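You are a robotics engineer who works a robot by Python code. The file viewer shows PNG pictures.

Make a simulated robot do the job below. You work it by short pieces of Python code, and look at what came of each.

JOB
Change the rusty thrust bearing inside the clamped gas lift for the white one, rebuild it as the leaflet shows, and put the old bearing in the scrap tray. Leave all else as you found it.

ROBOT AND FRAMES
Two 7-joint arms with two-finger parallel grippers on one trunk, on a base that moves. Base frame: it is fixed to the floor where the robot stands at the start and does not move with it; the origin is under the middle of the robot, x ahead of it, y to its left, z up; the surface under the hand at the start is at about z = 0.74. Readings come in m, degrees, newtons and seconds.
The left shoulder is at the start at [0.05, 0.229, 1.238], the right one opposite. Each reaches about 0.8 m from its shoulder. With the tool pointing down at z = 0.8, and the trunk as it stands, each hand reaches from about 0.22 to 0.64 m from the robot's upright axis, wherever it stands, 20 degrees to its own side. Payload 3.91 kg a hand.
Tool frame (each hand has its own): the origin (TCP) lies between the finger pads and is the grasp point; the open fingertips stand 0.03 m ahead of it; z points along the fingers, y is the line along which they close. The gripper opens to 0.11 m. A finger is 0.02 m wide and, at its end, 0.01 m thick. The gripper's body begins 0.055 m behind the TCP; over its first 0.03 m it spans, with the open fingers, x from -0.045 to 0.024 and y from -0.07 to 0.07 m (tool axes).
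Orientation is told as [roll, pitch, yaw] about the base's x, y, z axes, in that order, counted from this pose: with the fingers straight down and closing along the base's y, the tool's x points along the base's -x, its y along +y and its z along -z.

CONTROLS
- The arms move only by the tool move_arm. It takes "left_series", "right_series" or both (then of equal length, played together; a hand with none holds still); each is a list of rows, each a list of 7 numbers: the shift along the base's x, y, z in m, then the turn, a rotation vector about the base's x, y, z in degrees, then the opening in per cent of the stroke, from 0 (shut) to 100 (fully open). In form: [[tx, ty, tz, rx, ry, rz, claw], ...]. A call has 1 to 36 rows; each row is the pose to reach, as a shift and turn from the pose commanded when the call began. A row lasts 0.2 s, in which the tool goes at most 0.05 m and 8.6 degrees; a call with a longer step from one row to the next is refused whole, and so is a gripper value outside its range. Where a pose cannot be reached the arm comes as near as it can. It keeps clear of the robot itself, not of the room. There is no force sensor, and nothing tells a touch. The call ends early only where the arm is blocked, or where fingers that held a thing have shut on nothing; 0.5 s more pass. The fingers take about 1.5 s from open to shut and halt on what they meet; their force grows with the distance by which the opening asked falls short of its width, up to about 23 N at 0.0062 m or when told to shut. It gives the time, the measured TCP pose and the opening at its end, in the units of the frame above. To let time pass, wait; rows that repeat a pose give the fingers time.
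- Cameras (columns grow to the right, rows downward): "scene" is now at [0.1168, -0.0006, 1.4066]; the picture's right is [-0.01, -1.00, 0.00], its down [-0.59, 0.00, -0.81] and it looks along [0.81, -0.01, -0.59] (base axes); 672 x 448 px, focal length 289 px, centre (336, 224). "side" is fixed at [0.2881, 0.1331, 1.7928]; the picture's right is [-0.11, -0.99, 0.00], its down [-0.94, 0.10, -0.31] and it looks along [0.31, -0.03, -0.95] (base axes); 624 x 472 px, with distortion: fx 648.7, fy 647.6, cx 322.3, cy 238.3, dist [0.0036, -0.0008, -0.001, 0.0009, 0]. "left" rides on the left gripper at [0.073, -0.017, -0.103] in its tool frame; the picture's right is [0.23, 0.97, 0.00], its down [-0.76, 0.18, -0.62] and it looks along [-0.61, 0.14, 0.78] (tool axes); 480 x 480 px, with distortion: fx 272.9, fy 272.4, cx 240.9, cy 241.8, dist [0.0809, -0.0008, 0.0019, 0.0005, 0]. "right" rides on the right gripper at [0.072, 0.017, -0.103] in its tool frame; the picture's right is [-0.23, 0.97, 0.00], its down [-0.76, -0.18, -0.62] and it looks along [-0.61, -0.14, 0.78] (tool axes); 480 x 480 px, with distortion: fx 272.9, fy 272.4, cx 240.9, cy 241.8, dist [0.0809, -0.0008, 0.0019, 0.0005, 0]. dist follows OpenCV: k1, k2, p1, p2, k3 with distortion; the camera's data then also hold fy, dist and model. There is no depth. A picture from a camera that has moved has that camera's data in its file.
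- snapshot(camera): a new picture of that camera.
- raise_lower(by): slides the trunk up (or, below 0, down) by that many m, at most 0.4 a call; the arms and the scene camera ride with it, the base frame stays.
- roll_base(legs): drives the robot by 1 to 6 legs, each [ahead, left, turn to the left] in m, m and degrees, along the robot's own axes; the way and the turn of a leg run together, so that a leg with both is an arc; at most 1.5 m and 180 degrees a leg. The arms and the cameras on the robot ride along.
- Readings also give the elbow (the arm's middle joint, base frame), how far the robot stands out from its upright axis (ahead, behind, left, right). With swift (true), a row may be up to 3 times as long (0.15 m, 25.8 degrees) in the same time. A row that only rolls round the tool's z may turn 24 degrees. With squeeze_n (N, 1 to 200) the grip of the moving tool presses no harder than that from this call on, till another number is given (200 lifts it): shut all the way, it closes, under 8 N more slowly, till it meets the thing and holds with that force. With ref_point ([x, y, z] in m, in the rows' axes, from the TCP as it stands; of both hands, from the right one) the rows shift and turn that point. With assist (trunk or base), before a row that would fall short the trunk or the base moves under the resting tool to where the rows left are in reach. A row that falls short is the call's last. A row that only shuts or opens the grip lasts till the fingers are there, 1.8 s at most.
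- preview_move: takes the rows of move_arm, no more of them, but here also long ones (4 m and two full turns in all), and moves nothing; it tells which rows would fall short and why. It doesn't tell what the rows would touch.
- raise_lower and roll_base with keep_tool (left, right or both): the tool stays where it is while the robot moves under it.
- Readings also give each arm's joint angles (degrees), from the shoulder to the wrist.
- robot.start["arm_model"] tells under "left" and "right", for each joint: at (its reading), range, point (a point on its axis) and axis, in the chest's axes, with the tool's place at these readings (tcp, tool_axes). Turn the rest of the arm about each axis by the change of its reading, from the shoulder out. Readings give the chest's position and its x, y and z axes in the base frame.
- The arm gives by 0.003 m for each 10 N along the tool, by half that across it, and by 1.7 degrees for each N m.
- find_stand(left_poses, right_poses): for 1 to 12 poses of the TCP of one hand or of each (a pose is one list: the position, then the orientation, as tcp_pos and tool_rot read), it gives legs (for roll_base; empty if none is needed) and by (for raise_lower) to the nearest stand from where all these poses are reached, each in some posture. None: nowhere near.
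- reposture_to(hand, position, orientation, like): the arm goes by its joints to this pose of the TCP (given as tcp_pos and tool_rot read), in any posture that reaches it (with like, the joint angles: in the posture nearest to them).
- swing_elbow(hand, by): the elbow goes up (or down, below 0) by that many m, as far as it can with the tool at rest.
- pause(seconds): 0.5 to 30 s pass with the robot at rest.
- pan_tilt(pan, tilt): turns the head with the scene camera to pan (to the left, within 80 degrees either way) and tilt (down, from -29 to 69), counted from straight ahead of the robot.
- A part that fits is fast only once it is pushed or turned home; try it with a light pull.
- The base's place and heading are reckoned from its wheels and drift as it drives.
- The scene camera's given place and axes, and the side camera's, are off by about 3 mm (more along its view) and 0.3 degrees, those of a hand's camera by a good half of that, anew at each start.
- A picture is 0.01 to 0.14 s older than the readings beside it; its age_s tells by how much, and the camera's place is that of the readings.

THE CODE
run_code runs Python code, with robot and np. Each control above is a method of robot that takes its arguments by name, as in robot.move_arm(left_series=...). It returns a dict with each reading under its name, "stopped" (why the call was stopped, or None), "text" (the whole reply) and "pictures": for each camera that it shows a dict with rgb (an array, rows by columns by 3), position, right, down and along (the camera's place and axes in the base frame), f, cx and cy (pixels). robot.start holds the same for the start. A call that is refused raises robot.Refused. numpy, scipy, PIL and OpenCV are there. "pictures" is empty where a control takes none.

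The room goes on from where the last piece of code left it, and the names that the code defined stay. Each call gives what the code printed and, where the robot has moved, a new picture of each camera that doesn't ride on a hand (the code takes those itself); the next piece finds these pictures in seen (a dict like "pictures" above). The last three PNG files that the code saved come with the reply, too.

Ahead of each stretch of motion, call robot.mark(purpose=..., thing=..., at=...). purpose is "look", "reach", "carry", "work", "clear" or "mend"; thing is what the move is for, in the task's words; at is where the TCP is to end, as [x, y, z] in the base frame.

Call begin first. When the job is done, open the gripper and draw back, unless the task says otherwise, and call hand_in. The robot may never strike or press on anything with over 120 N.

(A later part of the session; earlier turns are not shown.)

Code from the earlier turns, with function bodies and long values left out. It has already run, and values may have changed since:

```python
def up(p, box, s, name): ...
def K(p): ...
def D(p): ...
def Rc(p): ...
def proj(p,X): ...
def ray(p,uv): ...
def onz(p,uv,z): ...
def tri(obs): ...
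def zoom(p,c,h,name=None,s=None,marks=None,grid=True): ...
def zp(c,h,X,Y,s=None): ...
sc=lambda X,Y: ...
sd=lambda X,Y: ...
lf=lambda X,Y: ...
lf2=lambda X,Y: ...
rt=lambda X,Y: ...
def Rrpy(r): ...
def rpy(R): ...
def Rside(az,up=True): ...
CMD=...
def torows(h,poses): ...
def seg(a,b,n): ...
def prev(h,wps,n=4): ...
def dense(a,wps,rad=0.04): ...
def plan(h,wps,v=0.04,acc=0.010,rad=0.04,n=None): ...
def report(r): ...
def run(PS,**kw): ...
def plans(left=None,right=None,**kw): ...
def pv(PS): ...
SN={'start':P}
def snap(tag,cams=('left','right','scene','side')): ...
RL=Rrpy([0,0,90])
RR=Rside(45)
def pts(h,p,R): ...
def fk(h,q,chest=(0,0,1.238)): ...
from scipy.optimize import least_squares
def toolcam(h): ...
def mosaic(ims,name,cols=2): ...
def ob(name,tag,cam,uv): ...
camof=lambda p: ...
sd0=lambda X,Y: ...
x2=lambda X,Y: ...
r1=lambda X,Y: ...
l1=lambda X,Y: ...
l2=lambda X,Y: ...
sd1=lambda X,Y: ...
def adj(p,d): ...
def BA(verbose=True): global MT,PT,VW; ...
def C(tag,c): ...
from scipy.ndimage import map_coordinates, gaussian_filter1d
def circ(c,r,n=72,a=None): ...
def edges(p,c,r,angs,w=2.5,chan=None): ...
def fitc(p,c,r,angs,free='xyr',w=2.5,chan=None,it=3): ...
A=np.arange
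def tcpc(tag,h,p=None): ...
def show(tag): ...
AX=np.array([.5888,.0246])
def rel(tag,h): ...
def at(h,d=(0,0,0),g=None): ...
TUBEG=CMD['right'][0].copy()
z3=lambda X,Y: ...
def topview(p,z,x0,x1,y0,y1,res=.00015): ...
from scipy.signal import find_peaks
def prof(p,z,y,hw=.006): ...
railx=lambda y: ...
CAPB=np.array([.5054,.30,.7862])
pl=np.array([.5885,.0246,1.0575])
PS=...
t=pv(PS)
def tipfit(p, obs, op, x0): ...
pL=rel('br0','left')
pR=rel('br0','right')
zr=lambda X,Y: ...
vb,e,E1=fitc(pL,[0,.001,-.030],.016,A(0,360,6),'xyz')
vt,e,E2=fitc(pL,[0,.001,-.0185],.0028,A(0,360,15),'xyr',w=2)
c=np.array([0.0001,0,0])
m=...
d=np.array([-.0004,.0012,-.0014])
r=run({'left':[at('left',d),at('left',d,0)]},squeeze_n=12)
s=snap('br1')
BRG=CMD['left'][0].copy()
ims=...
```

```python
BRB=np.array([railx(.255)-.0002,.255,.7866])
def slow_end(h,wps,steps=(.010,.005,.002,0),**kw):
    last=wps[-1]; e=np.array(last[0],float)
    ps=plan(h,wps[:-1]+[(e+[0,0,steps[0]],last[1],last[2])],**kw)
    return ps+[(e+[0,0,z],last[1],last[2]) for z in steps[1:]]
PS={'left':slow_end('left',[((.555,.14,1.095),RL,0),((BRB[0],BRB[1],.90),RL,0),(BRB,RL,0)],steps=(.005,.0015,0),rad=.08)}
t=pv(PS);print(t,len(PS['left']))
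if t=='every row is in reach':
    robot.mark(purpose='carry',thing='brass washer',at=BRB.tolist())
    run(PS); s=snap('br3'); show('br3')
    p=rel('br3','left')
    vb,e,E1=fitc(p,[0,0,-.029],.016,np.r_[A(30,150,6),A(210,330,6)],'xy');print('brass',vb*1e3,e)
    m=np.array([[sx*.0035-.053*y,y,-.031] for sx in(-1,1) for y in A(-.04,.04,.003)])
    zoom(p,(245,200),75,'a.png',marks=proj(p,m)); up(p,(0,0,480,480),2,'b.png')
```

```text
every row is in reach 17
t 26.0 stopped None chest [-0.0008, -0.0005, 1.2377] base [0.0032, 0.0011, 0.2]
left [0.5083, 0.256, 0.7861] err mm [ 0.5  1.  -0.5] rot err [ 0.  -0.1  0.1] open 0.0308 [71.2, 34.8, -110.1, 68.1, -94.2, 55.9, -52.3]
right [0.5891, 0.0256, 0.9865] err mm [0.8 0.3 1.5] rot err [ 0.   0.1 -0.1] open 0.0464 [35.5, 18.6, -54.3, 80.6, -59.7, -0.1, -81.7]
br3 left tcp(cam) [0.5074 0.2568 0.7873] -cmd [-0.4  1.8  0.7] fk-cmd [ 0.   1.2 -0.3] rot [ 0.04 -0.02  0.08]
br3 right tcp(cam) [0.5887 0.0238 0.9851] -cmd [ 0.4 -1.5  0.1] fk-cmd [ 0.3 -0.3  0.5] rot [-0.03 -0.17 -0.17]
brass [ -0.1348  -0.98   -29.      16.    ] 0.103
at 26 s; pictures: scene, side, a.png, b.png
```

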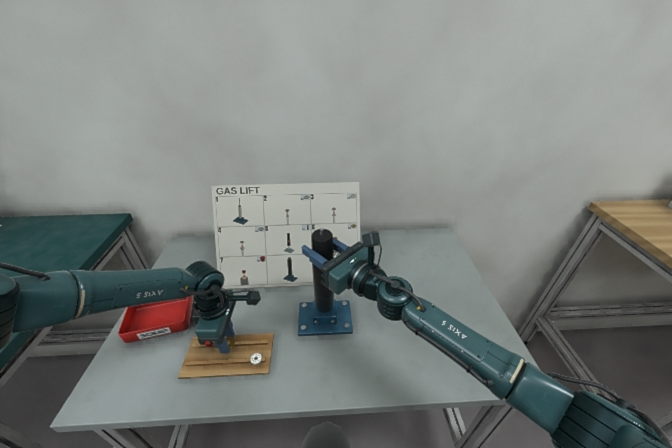

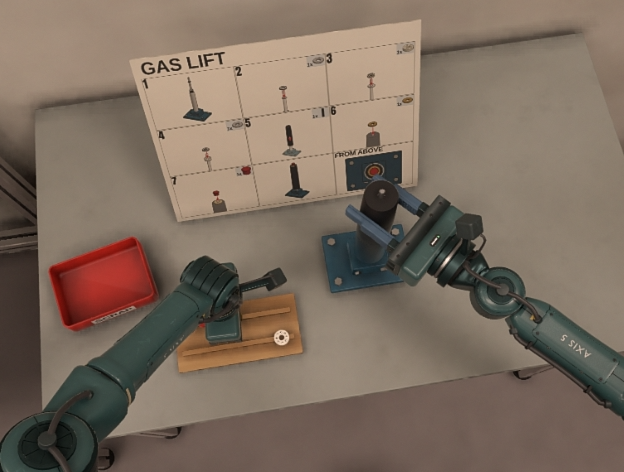

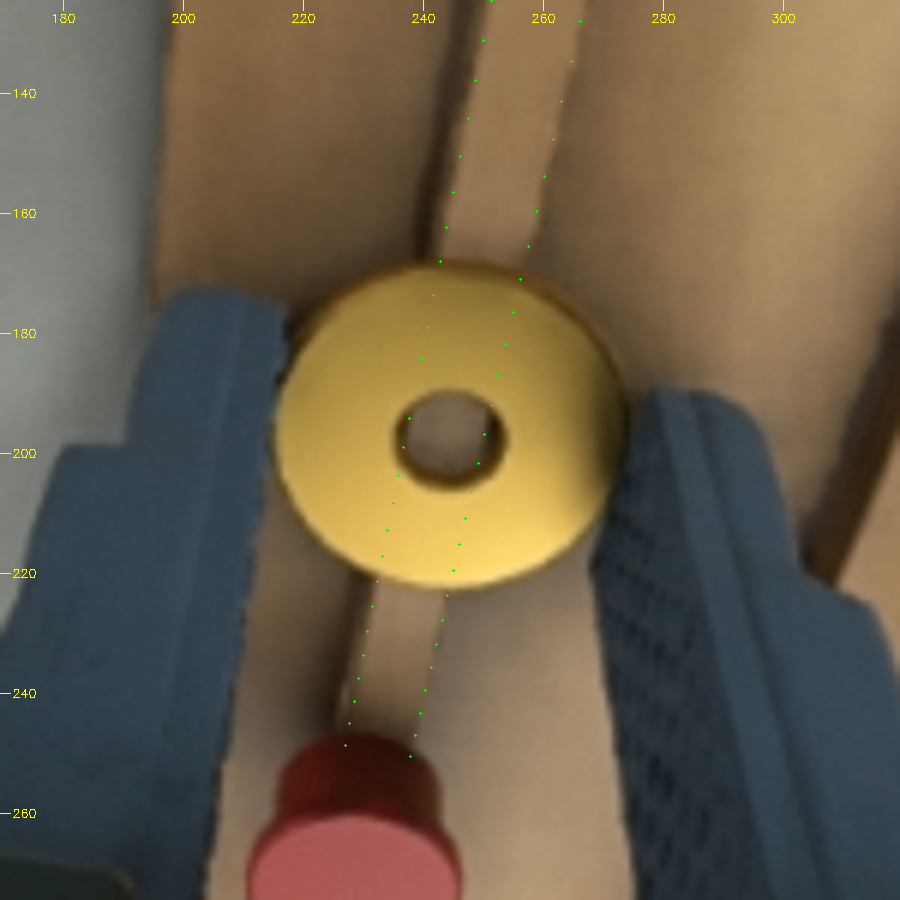

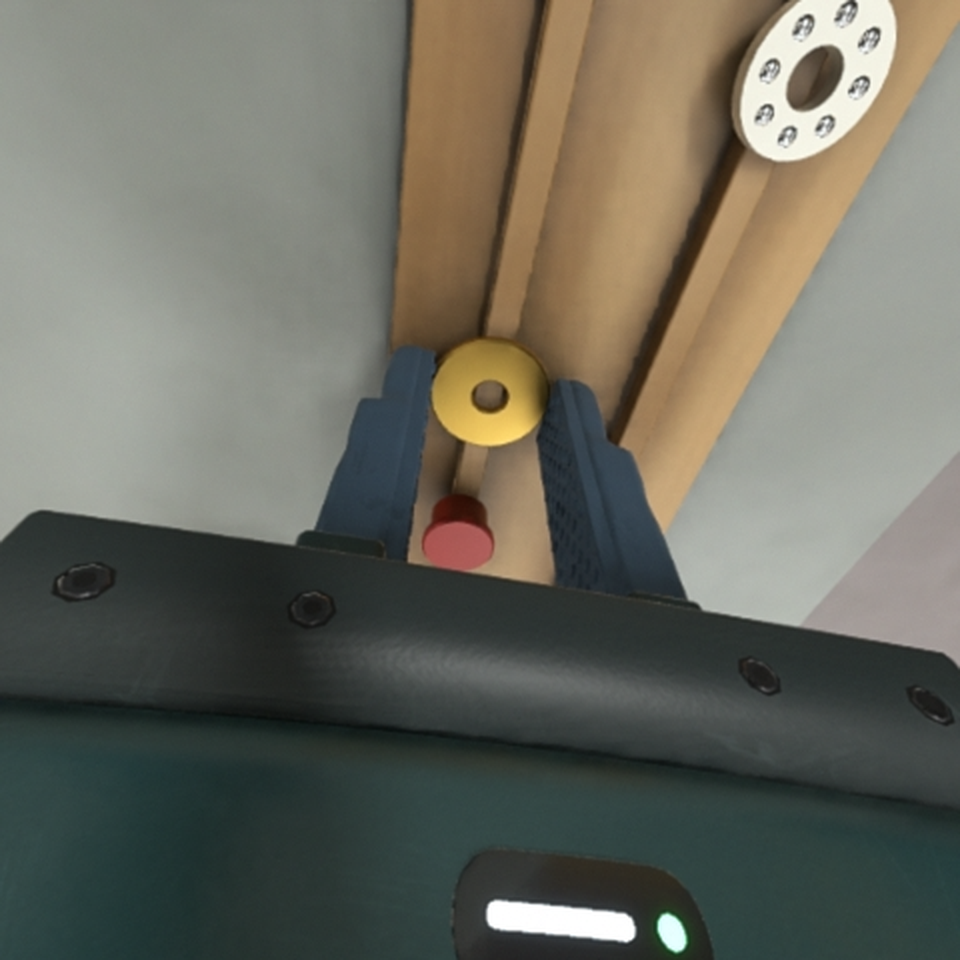

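```python
def board(tag,y=-.03,z=-.032,verbose=True):
    p=rel(tag,'left'); xs=np.arange(-.08,.04,.00005); v=0
    for dy in np.linspace(-.006,.006,25):
        uv=proj(p,np.c_[xs-.053*(y+dy),np.full(len(xs),y+dy),np.full(len(xs),z)]); v=v+np.stack([map_coordinates(p['rgb'][...,k].astype(float),[uv[:,1],uv[:,0]],order=1) for k in range(3)],1)/25
    g=np.linalg.norm(gaussian_filter1d(v,6,axis=0,order=1),axis=1); i,_=find_peaks(g,height=.5,prominence=.3)
    return [(round(float(xs[k])*1e3,2),round(float(g[k]),1)) for k in i]
for t in ('cap4','cap5','br3'): print(t,board(t))
print(rel('br3','left')['position'])
```

```text
cap4 [(-67.7, 1.7), (-48.5, 0.6), (-41.3, 5.3), (-36.25, 2.7), (-4.6, 2.1), (2.7, 4.1), (5.3, 2.0), (26.0, 2.0), (27.45, 1.3)]
cap5 [(-68.05, 1.9), (-52.25, 0.5), (-48.5, 0.7), (-41.25, 5.6), (-36.15, 2.8), (-3.85, 2.2), (3.6, 4.3), (6.1, 2.2), (27.15, 2.2)]
br3 [(-67.25, 2.0), (-47.85, 1.0), (-40.65, 5.8), (-35.6, 3.0), (-3.7, 2.3), (3.7, 3.9), (6.2, 2.1), (27.0, 2.3)]
[ 0.0185 -0.0714  0.1003]
at 26 s; pictures: none, as the robot has not moved
```

```python
robot.mark(purpose='clear',thing='brass washer',at=BRB.tolist())
run({'left':[at('left',g=40)]}); s=snap('br4',('left',))
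pr=TUBEG+[0,0,.272]
PS=plans(left=[((BRB[0],BRB[1],.93),RL,34),((.52,.235,1.02),RL,32)],right=[(pr,RR,0)],v=.025,acc=.003)
t=pv(PS);print(t,len(PS['left']))
if t=='every row is in reach':
    robot.mark(purpose='work',thing='outer tube of the gas lift',at=pr.tolist())
    run(PS); s2=snap('tu1'); show('tu1')
    mosaic([zoom(s['left'],(245,200),75,s=4),zoom(s2['right'],(240,150),150,s=2),zoom(s2['scene'],(325,250),75,s=4),zoom(s2['left'],(240,150),150,s=2)],'a.png')
    zoom(s2['scene'],(323,238),25,'b.png')
```

```text
t 26.6 stopped None chest [-0.0008, -0.0004, 1.2377] base [0.0032, 0.0011, 0.2]
left [0.5083, 0.2559, 0.7861] err mm [ 0.5  0.9 -0.5] rot err [ 0.  -0.1  0.1] open 0.044 [71.2, 34.8, -110.2, 68.2, -94.2, 55.9, -52.3]
right [0.5891, 0.0256, 0.9865] err mm [0.8 0.3 1.5] rot err [ 0.  -0.  -0.1] open 0.0464 [35.5, 18.6, -54.3, 80.6, -59.7, -0.1, -81.7]
every row is in reach 19
t 30.7 stopped None chest [-0.0004, -0.0007, 1.236] base [0.0032, 0.0011, 0.2]
left [0.5211, 0.235, 1.0209] err mm [1.1 0.  0.9] rot err [ 0.  -0.2  0.2] open 0.035 [95.5, 42.6, -103.0, 86.9, -85.5, 80.8, -46.3]
right [0.5888, 0.0251, 1.2568] err mm [ 0.5 -0.2 -0.2] rot err [-0.07  0.07 -0.  ] open 0.0466 [96.6, 32.4, -94.9, 100.2, -0.1, -22.6, -84.1]
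tu1 left tcp(cam) [0.5197 0.2346 1.0208] -cmd [-0.3 -0.4  0.8] fk-cmd [ 0.3 -0.3 -0.8] rot [-0.08 -0.1   0.04]
tu1 right tcp(cam) [0.5888 0.0242 1.2555] -cmd [ 0.5 -1.1 -1.5] fk-cmd [ 0.3 -0.1 -2. ] rot [-0.1  -0.09 -0.09]
at 31 s; pictures: scene, side, a.png, b.png
```

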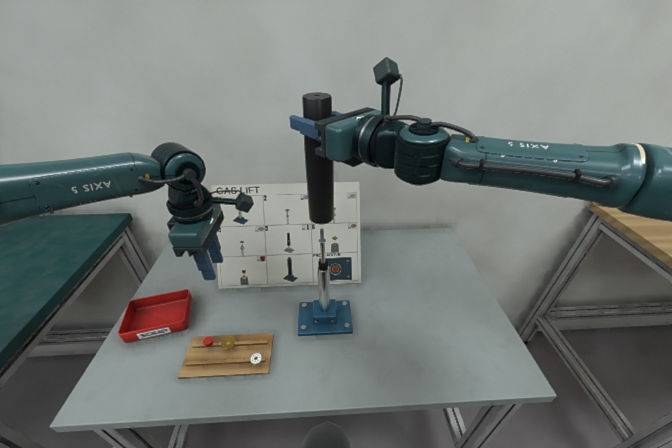

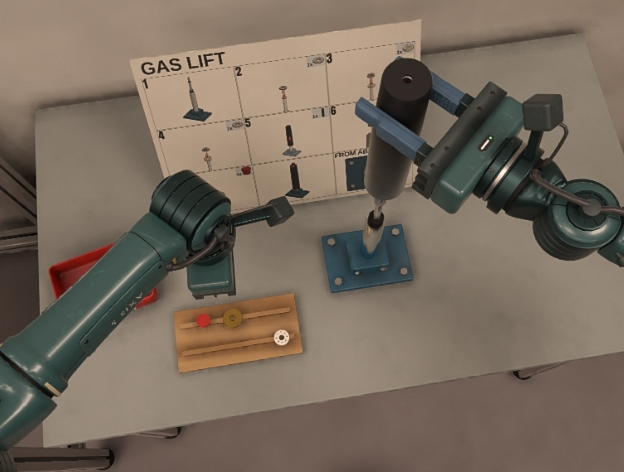

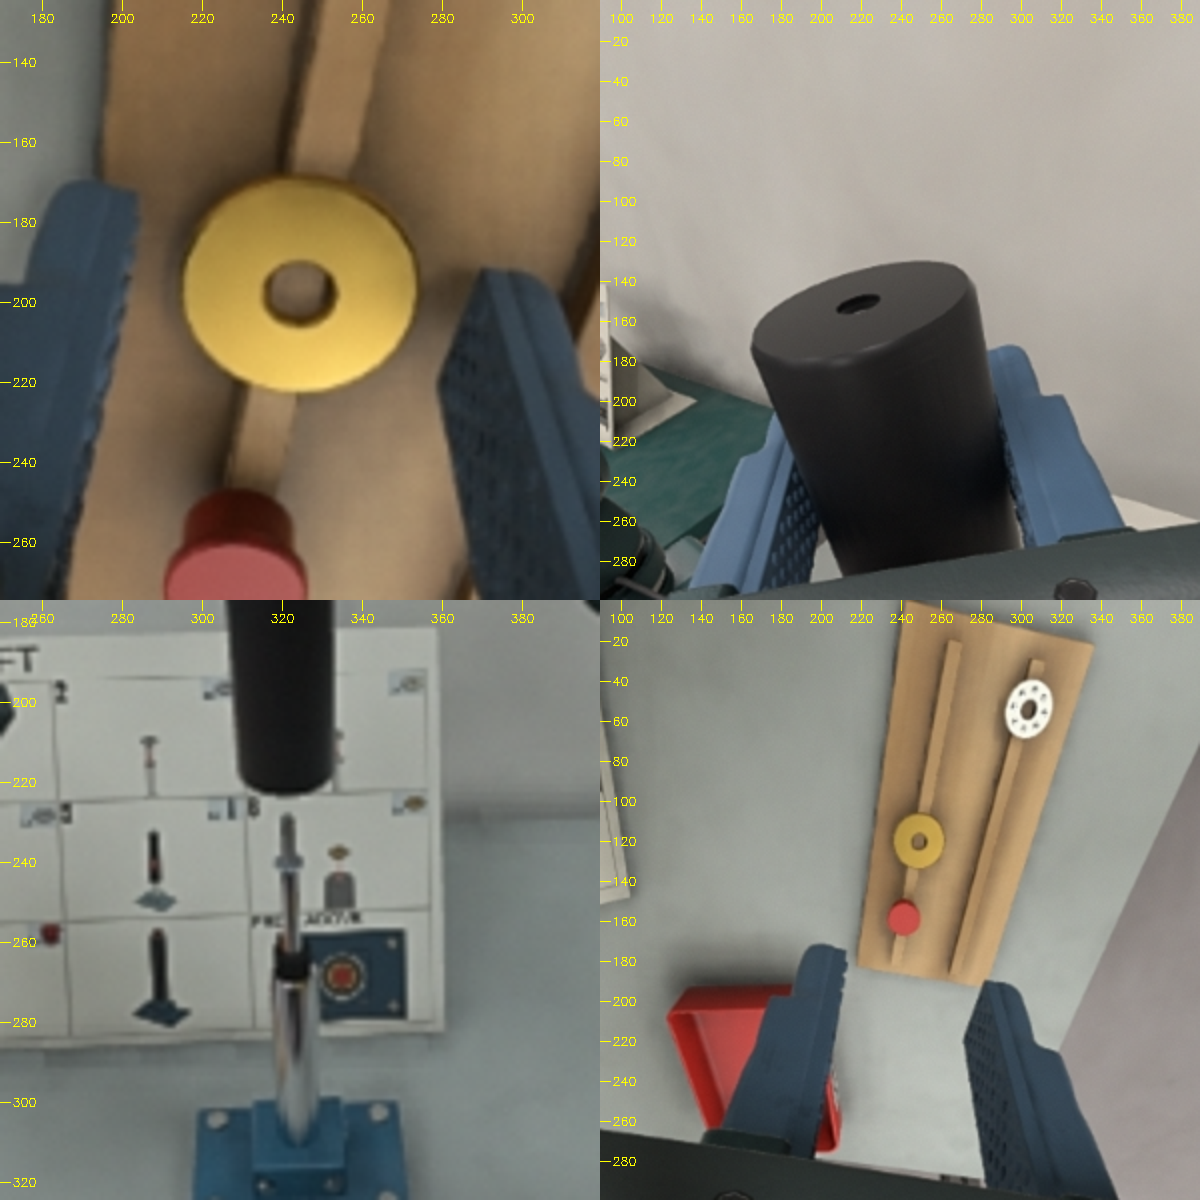

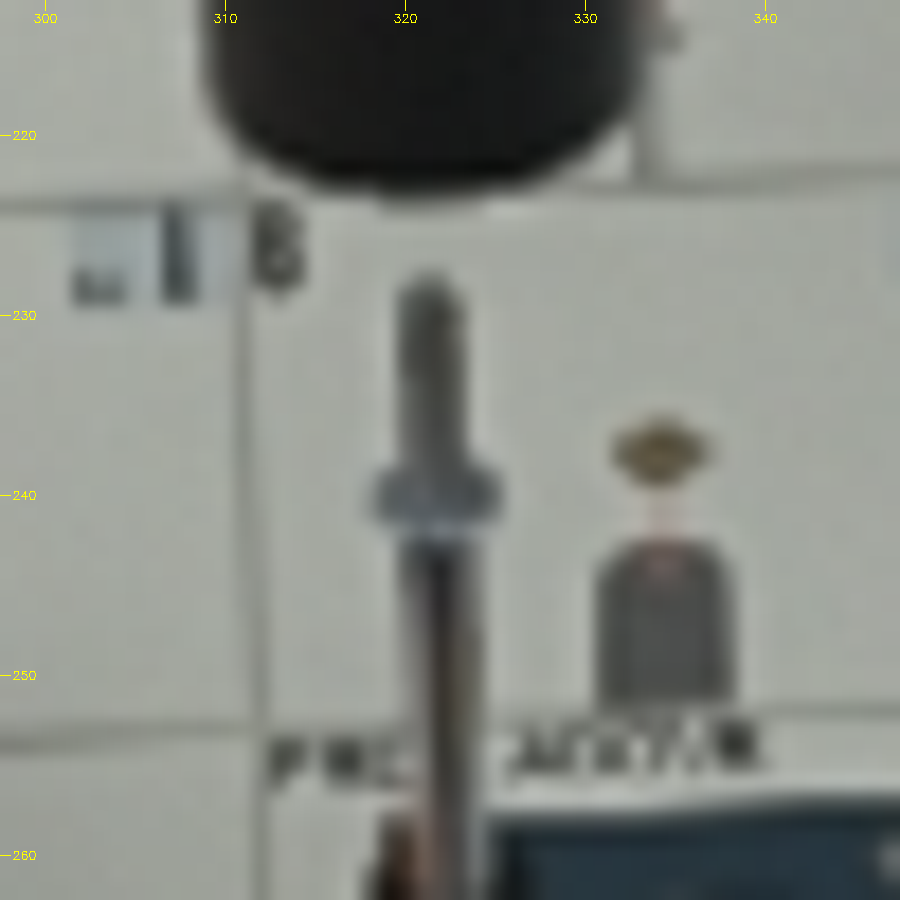

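```python
s2=SN['tu1']
mosaic([zoom(s2['side'],(405,80),30,s=9),zoom(s2['side'],(380,215),30,s=9),zoom(s2['right'],(218,151),30,s=9),zoom(SN['br2']['right'],(218,151),30,s=9)],'a.png')
zoom(s2['scene'],(323,268),56,'b.png')
ps=C('tu1','scene')
for v in (223.3,227.5,240.3,262,270,310):
    o,d=ray(ps,(321.5,v)); t=(AX[0]-o[0])/d[0]; print(v,o+d*t,'mm/px',t/288.6*1e3)
o,d=ray(ps,(321,223.3)); print('tube bottom',o+d*(AX[0]-.0225-o[0])/d[0])
mosaic([zoom(SN['pre']['right'],(305,125),30,s=9),zoom(SN['pre']['right'],(408,125),30,s=9),zoom(SN['br0']['right'],(310,148),30,s=9),zoom(SN['br0']['right'],(440,140),45,s=6)],'c.png')
```

```text
223.3 [0.5888 0.0236 1.0536] mm/px 2.0330672604951014
227.5 [0.5888 0.024  1.0429] mm/px 2.0552766735223345
240.3 [0.5888 0.0249 1.0088] mm/px 2.1288042933101288
262 [0.5888 0.0267 0.9453] mm/px 2.2756955766964335
270 [0.5888 0.0275 0.9199] mm/px 2.3377354960434222
310 [0.5888 0.0317 0.7728] mm/px 2.725168489883331
tube bottom [0.5663 0.0233 1.0701]
at 31 s; pictures: a.png, b.png, c.png
```

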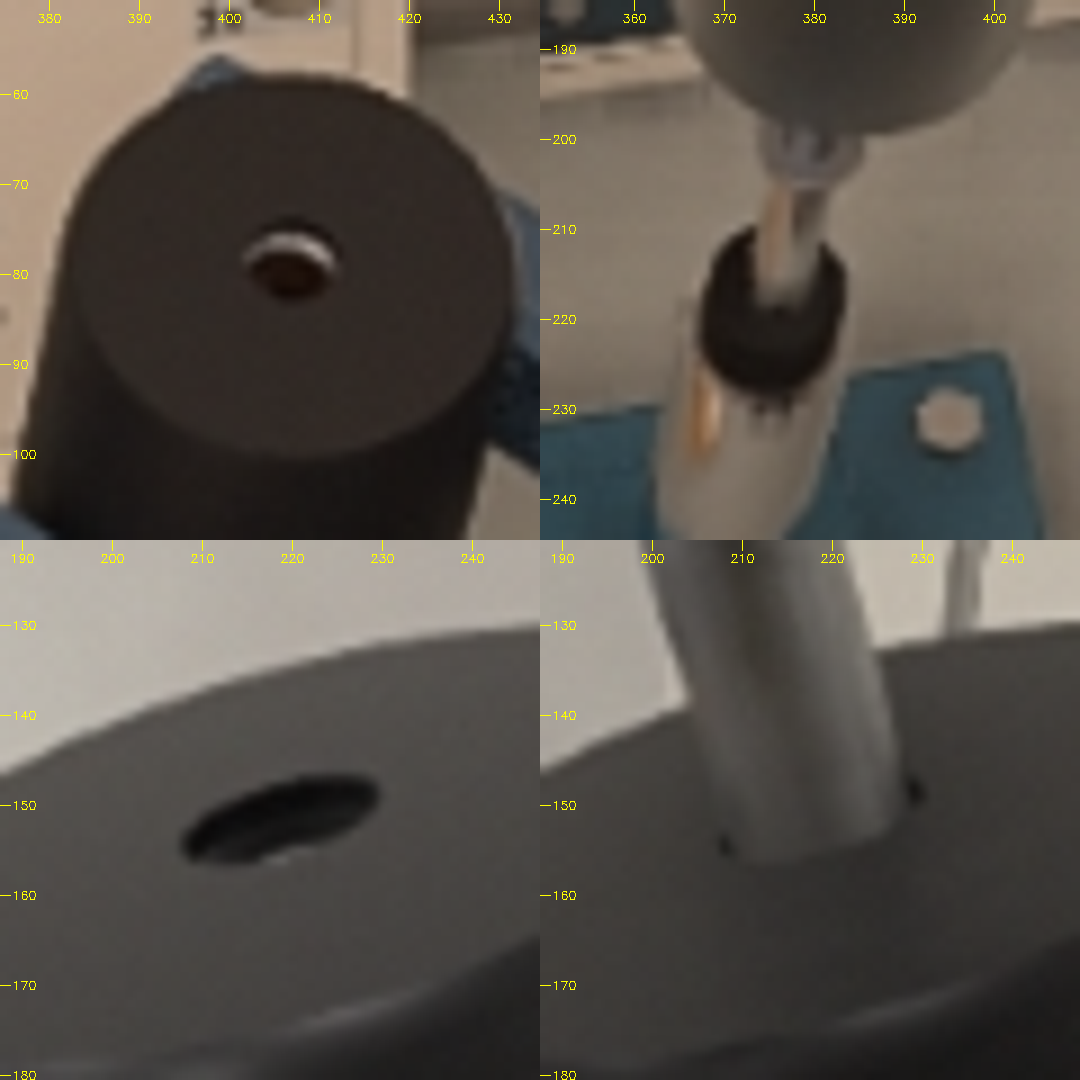

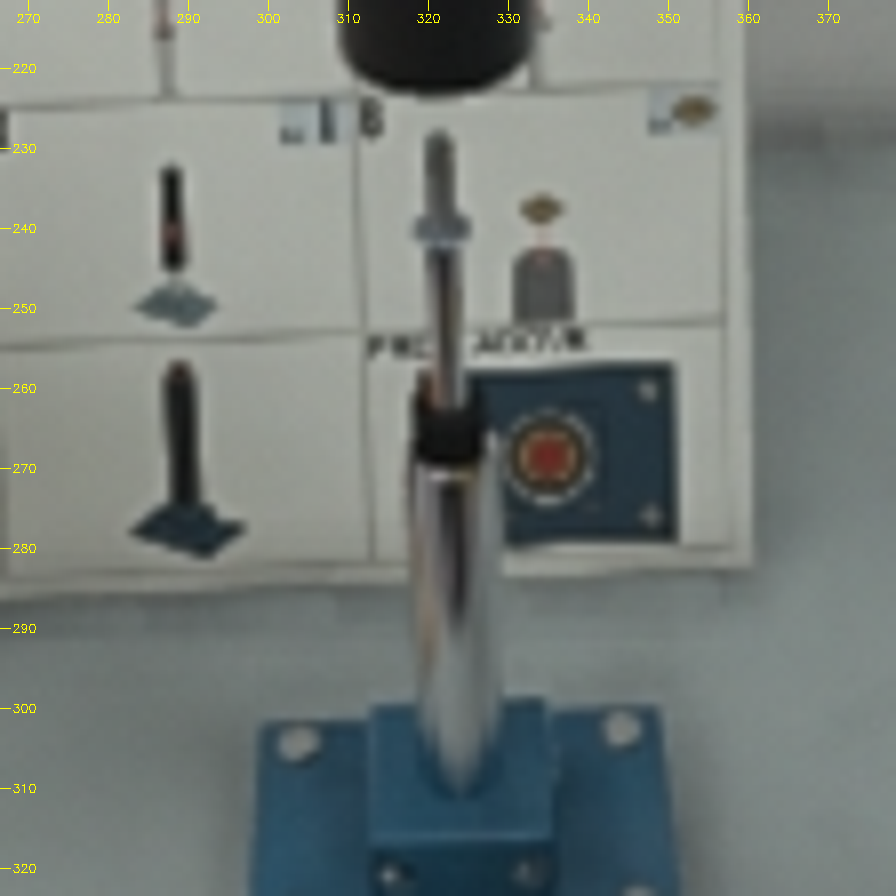

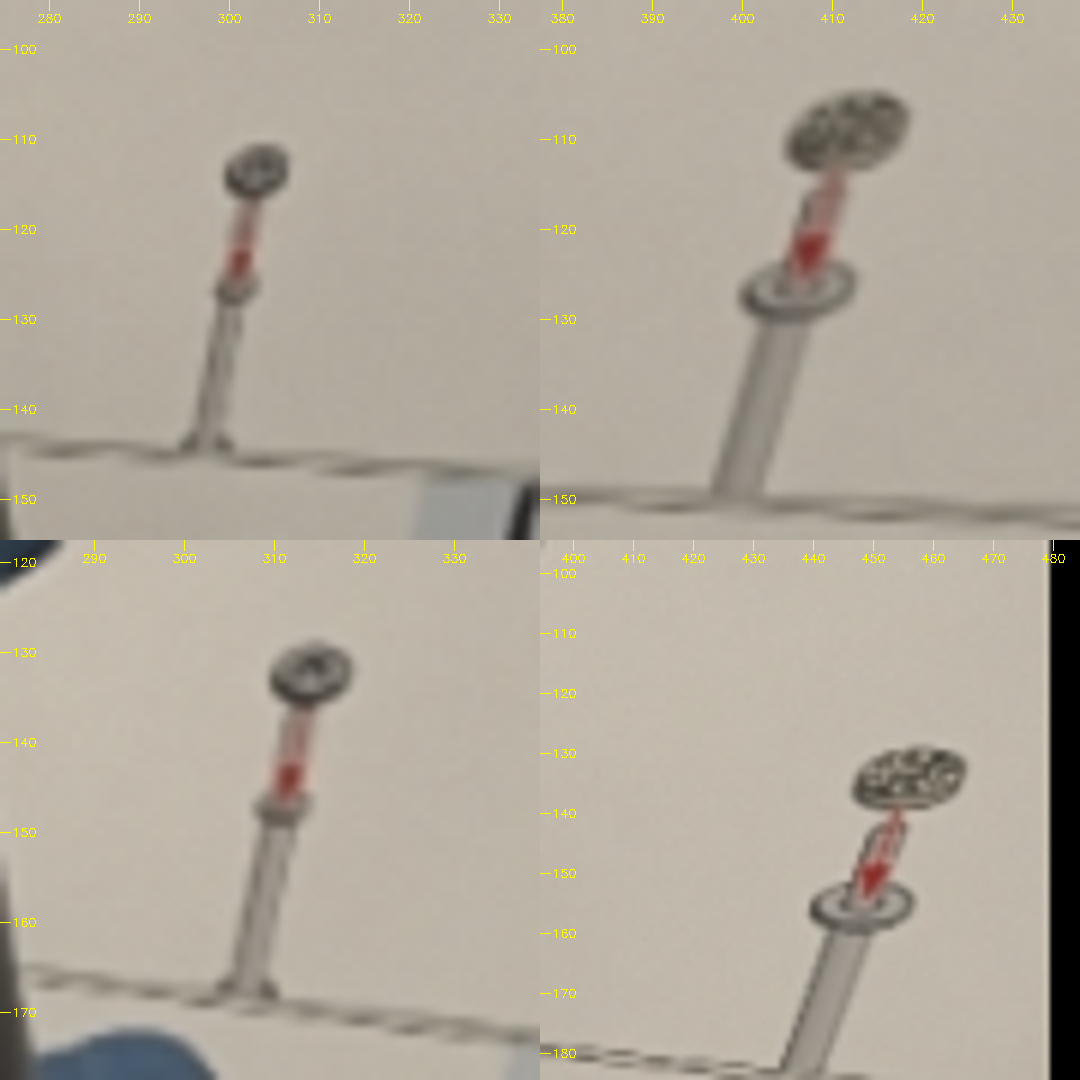

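```python
ps=C('tu1','scene');pd=C('tu1','side')
vt,e,E=fitc(pd,[.5888,.0245,1.295],.0225,A(-80,80,5),'xy');print('top side',vt,e)
print('hole',tri([(pd,zp((405,80),30,292,262,9)),(ps,(317.3,96))]))
v,e,E1=fitc(ps,[.5888,.0245,1.069],.0225,A(110,250,5),'yz');print('bot scene',v,e)
v,e,E2=fitc(pd,[.5888,.0245,1.069],.0225,A(100,240,5),'xy');print('bot side',v,e)
v,e,E3=fitc(ps,[.5888,.0245,1.295],.0225,A(-70,70,5),'yz');print('top scene',v,e)
for c in ('scene','left','right'):
    p=C('start',c); a0=np.degrees(np.arctan2(*(p['position'][:2]-AX)[::-1]))
    v,e,E=fitc(p,[.5888,.0245,.798],.0225,a0+A(-50,50,5),'z',w=3);print(c,v,e)
mosaic([zoom(ps,(320,215),25,s=10,marks=E1),zoom(ps,(318,100),25,s=10,marks=E3)],'a.png')
SP=np.array([.478,.055])
PS=plans(right=[((SP[0]+.02,SP[1]-.005,1.255),RR,0),((SP[0],SP[1],1.10),RR,0),((SP[0],SP[1],.955),RR,0)],v=.047,acc=.012,rad=.04)
print(pv(PS),len(PS['right'])); print(np.array([p[0] for p in PS['right']]))
```

```text
top side [0.5891 0.0243 1.295  0.0225] 0.144
hole (array([0.5901, 0.0236, 1.2952]), [array([ 0.4, -0.2]), array([-0.2,  0.1])])
bot scene [0.5888 0.0239 1.0692 0.0225] 0.278
bot side [0.5875 0.0249 1.069  0.0225] 0.385
top scene [0.5888 0.0248 1.2964 0.0225] 0.593
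scene [0.5888 0.0245 0.7943 0.0225] 0.276
left [0.5888 0.0245 0.7942 0.0225] 0.216
right [0.5888 0.0245 0.7951 0.0225] 0.207
every row is in reach 12
[[0.5816 0.0271 1.2569]
 [0.5637 0.032  1.2565]
 [0.5345 0.04   1.2558]
 [0.4999 0.0494 1.2374]
 [0.4899 0.052  1.1925]
 [0.484  0.0535 1.1464]
 [0.4793 0.0547 1.1002]
 [0.478  0.055  1.0538]
 [0.478  0.055  1.0116]
 [0.478  0.055  0.981 ]
 [0.478  0.055  0.9622]
 [0.478  0.055  0.955 ]]
at 31 s; pictures: scene, side, a.png
```

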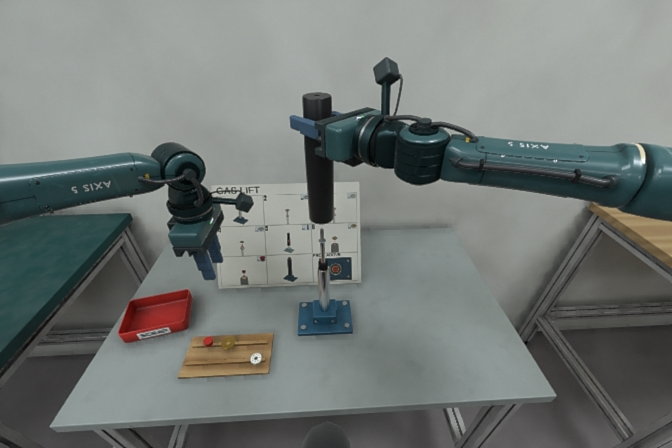

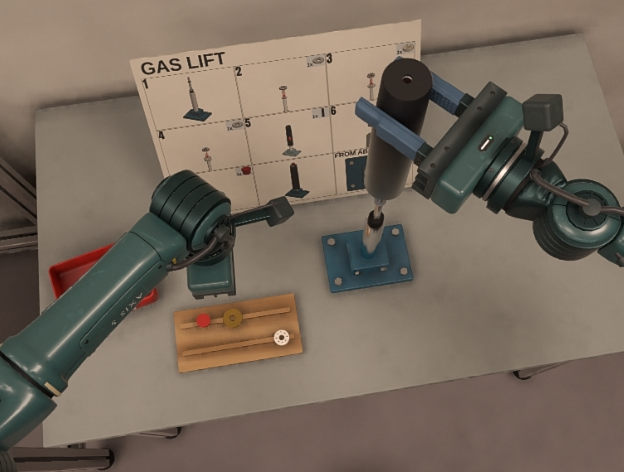

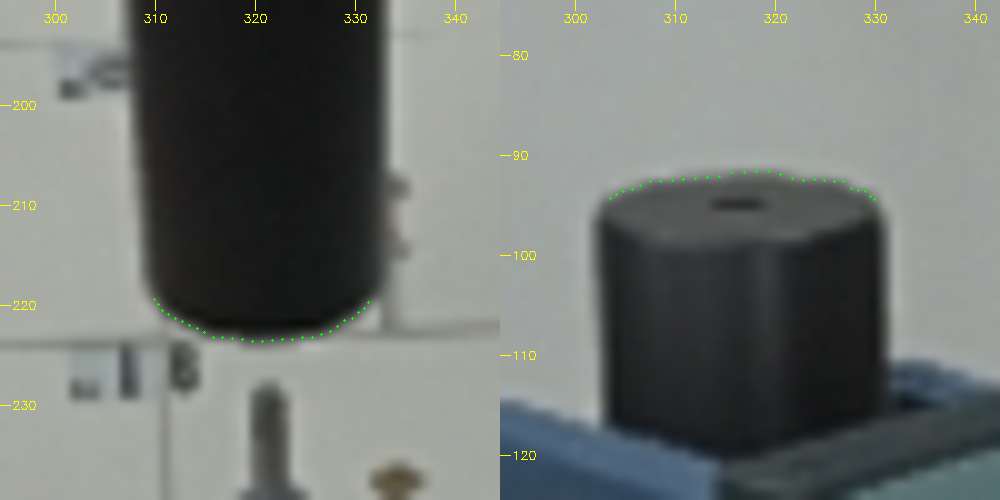

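```python
PS=plans(right=[((SP[0]+.02,SP[1]-.005,1.255),RR,0),((SP[0],SP[1],1.10),RR,0),((SP[0],SP[1],.960),RR,0)],v=.047,acc=.012,rad=.04)
robot.mark(purpose='carry',thing='outer tube with the stuck bearing',at=[SP[0],SP[1],.96])
run(PS); s=snap('tu2'); show('tu2')
ps=C('tu2','scene');pd=C('tu2','side')
top=np.r_[SP,.9985];bot=np.r_[SP,.77]
mosaic([zoom(pd,proj(pd,top)[0],30,s=9),zoom(pd,proj(pd,bot)[0],45,s=6),zoom(ps,proj(ps,bot)[0],30,s=9),zoom(s['right'],(240,140),135,s=2)],'a.png')
```

```text
t 33.6 stopped None chest [-0.0004, -0.0007, 1.2363] base [0.0032, 0.0011, 0.2]
left [0.5209, 0.2352, 1.0204] err mm [0.9 0.2 0.4] rot err [ 0.1 -0.1  0.2] open 0.035 [95.4, 42.6, -103.1, 86.9, -85.6, 80.8, -46.3]
right [0.4785, 0.055, 0.9608] err mm [0.5 0.  0.8] rot err [ 0.03 -0.09 -0.1 ] open 0.0463 [52.3, 27.4, -97.0, 98.1, -61.9, -37.5, -61.0]
tu2 left tcp(cam) [0.519  0.2346 1.0196] -cmd [-1.  -0.4 -0.4] fk-cmd [-0.1  0.3 -1.8] rot [ 0.03 -0.06 -0.  ]
tu2 right tcp(cam) [0.479  0.0539 0.9614] -cmd [ 1.  -1.1  1.4] fk-cmd [ 0.2 -0.2 -0.1] rot [-0.08 -0.    0.03]
at 34 s; pictures: scene, side, a.png
```

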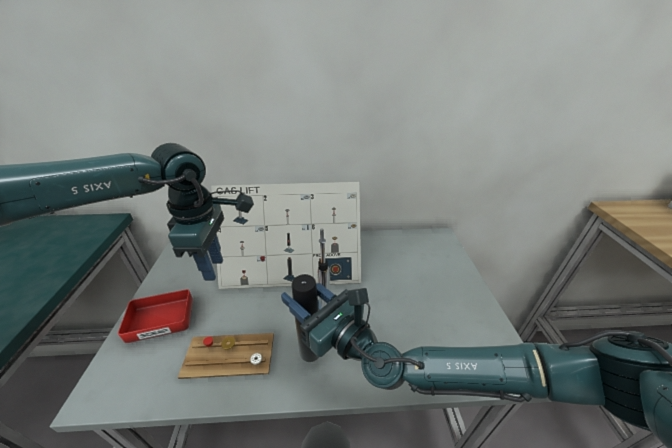

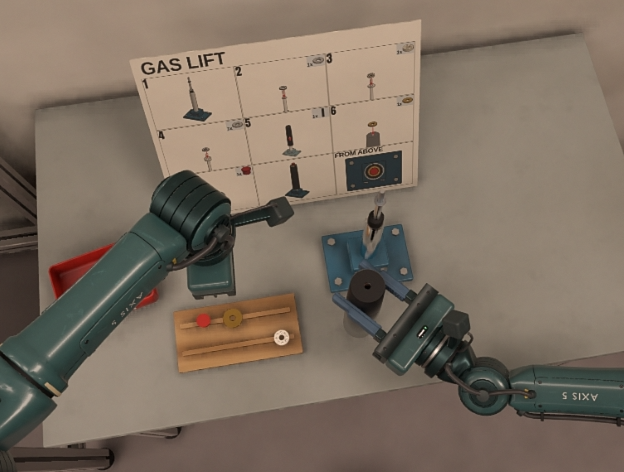

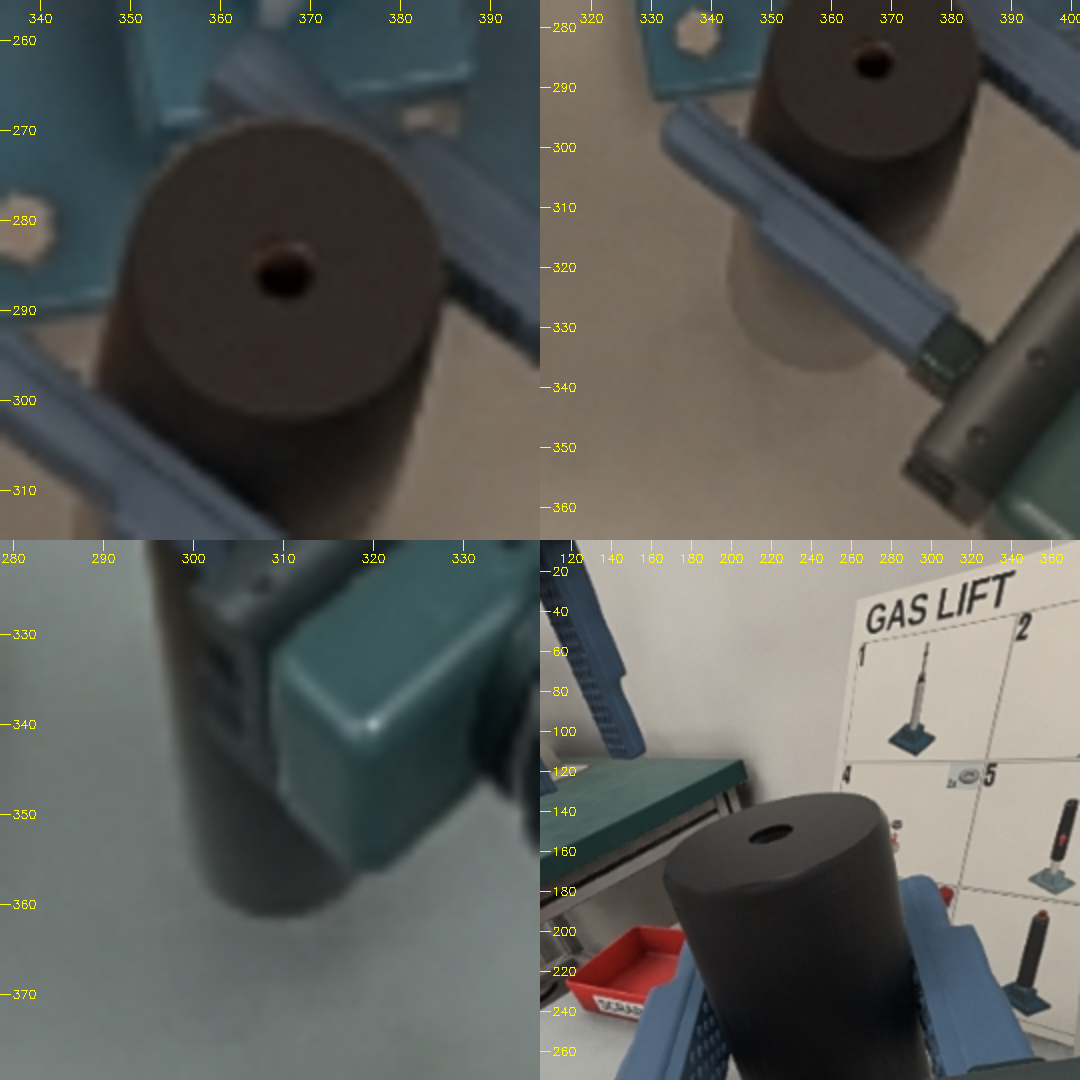

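```python
robot.mark(purpose='work',thing='outer tube: tap the stuck bearing out',at=[SP[0],SP[1],.9305])
run({'right':[at('right',(0,0,z)) for z in (-.036,-.0305,-.0300)]})
s=snap('tu3'); show('tu3')
def holes(tags,name):
    ims=[]
    for t in tags:
        pd=C(t,'side'); top=SN[t]['cmd']['right'][0]+[0,0,.039]
        a=zoom(pd,proj(pd,top)[0],10,s=20); ims.append(np.clip(a.astype(float)*2,0,255).astype(np.uint8))
    for t in tags: ims.append(zoom(SN[t]['right'],(230,200),100,s=2))
    mosaic(ims,name,len(tags))
holes(['tu1','tu2','tu3'],'a.png')
zoom(s['side'],(365,265),90,'b.png')
```

```text
t 34.6 stopped None chest [-0.0005, -0.0006, 1.2363] base [0.0032, 0.0011, 0.2]
left [0.5209, 0.2352, 1.0205] err mm [0.9 0.2 0.5] rot err [ 0.1 -0.1  0.2] open 0.035 [95.4, 42.6, -103.1, 86.9, -85.6, 80.8, -46.3]
right [0.4795, 0.0543, 0.9294] err mm [ 1.5 -0.7 -0.6] rot err [-0.09  0.05  0.  ] open 0.0463 [49.0, 25.7, -97.0, 92.4, -69.8, -37.1, -54.7]
tu3 left tcp(cam) [0.519  0.2345 1.0197] -cmd [-1.  -0.5 -0.3] fk-cmd [-0.1  0.3 -1.8] rot [ 0.03 -0.07 -0.01]
tu3 right tcp(cam) [0.4791 0.0544 0.9289] -cmd [ 1.1 -0.6 -1.1] fk-cmd [ 0.8 -0.6 -1.5] rot [-0.15  0.    0.07]
at 35 s; pictures: scene, side, a.png, b.png
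```

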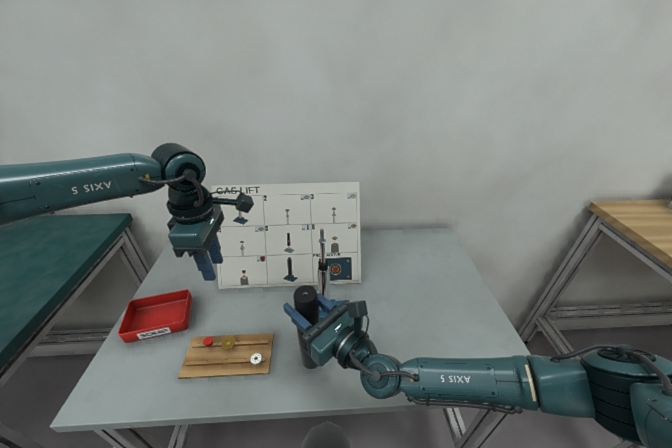

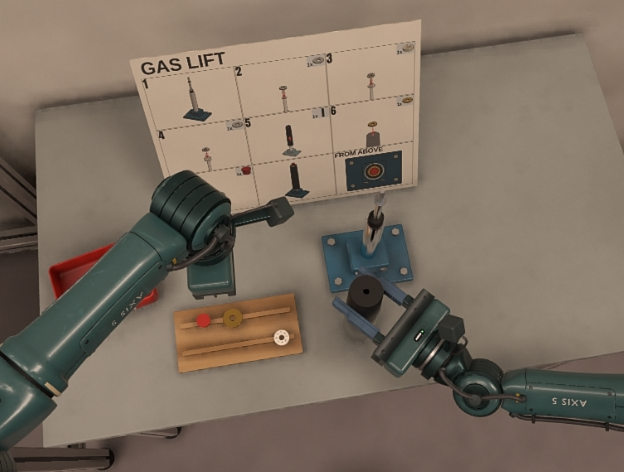

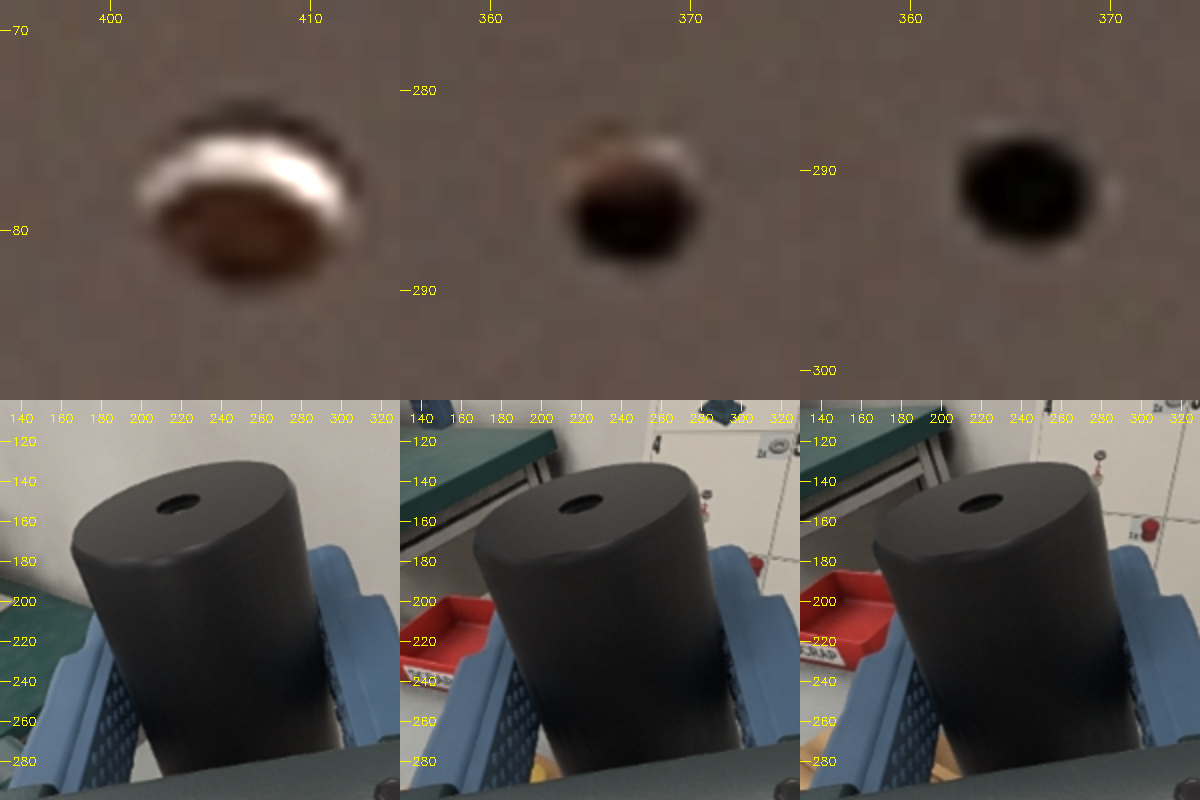

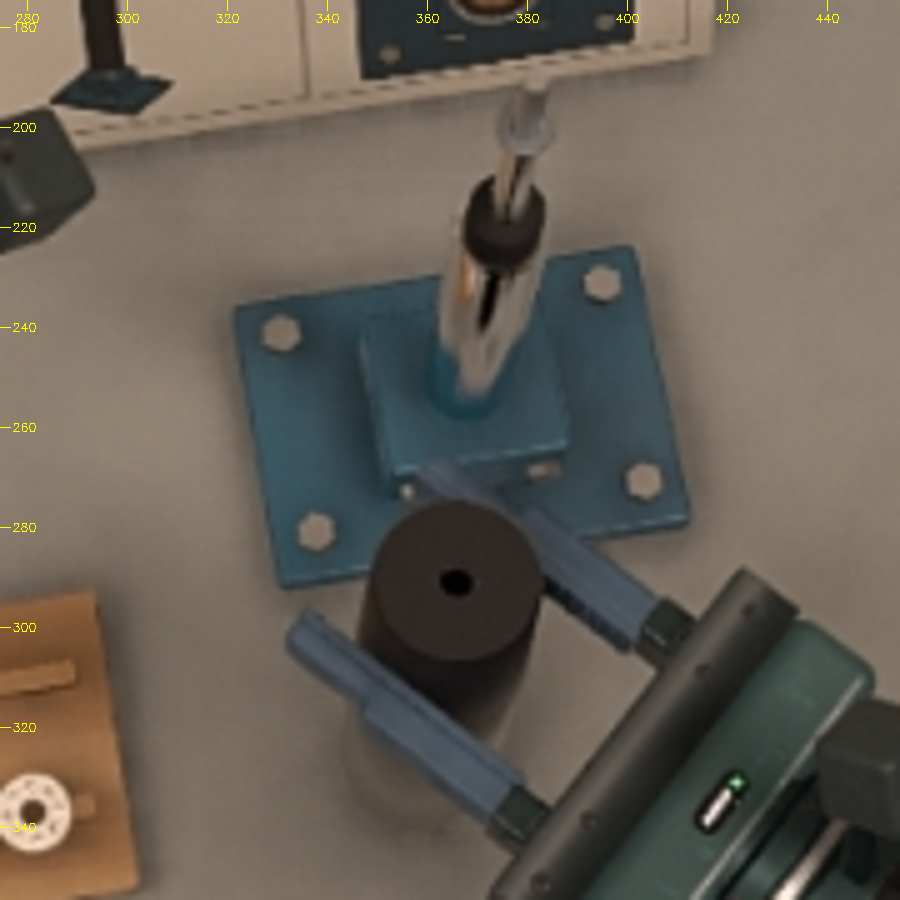

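```python
RP=Rside(60); PARK=np.array([.60,-.085,.977])
p1=[at('right',(0,0,z)) for z in (.002,.007,.014,.023)]
keep=CMD['right']; CMD['right']=list(p1[-1])
p2=plan('right',[((SP[0],SP[1],.98),RR,0),((.495,-.065,.98),Rside(52),0),(PARK,RP,0)],rad=[.012,.05],v=.035); CMD['right']=keep
PS={'right':p1+p2}; t=pv(PS); print(t); print(np.array([p[0] for p in PS['right']]))
if t=='every row is in reach':
    robot.mark(purpose='carry',thing='outer tube of the gas lift',at=PARK.tolist())
    run(PS); s=snap('tu4'); show('tu4')
    pd=C('tu4','side');ps=C('tu4','scene')
    mosaic([zoom(pd,proj(pd,np.r_[SP,.745])[0],30,s=10),zoom(ps,proj(ps,np.r_[SP,.745])[0],20,s=15)],'a.png'); up(s['right'],(0,0,480,480),2,'b.png')
```

```text
every row is in reach
[[ 0.478   0.055   0.932 ]
 [ 0.478   0.055   0.937 ]
 [ 0.478   0.055   0.944 ]
 [ 0.478   0.055   0.953 ]
 [ 0.478   0.055   0.9577]
 [ 0.478   0.0548  0.971 ]
 [ 0.4804  0.0378  0.98  ]
 [ 0.4846  0.0081  0.98  ]
 [ 0.4895 -0.0239  0.98  ]
 [ 0.5035 -0.0527  0.9797]
 [ 0.53   -0.0705  0.979 ]
 [ 0.5595 -0.0773  0.9782]
 [ 0.5814 -0.0815  0.9775]
 [ 0.5949 -0.084   0.9771]
 [ 0.6    -0.085   0.977 ]]
t 38.0 stopped None chest [0.0006, -0.0003, 1.2396] base [0.0032, 0.0011, 0.2]
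left [0.521, 0.2351, 1.0205] err mm [1.  0.1 0.5] rot err [ 0.1 -0.1  0.2] open 0.035 [95.4, 42.5, -103.1, 86.9, -85.6, 80.7, -46.3]
right [0.6008, -0.0853, 0.9756] err mm [ 0.8 -0.3 -1.4] rot err [-0.18 -0.36  0.4 ] open 0.0463 [73.8, 33.3, -115.2, 68.5, -124.8, -41.7, 26.1]
tu4 left tcp(cam) [0.5191 0.2344 1.0197] -cmd [-0.9 -0.6 -0.3] fk-cmd [ 0.1 -0.7  1.5] rot [ 0.04 -0.07 -0.01]
tu4 right tcp(cam) [ 0.6006 -0.0857  0.9765] -cmd [ 0.6 -0.7 -0.5] fk-cmd [0.7 1.  0.8] rot [-0.19 -0.42  0.25]
at 38 s; pictures: scene, side, a.png, b.png
```

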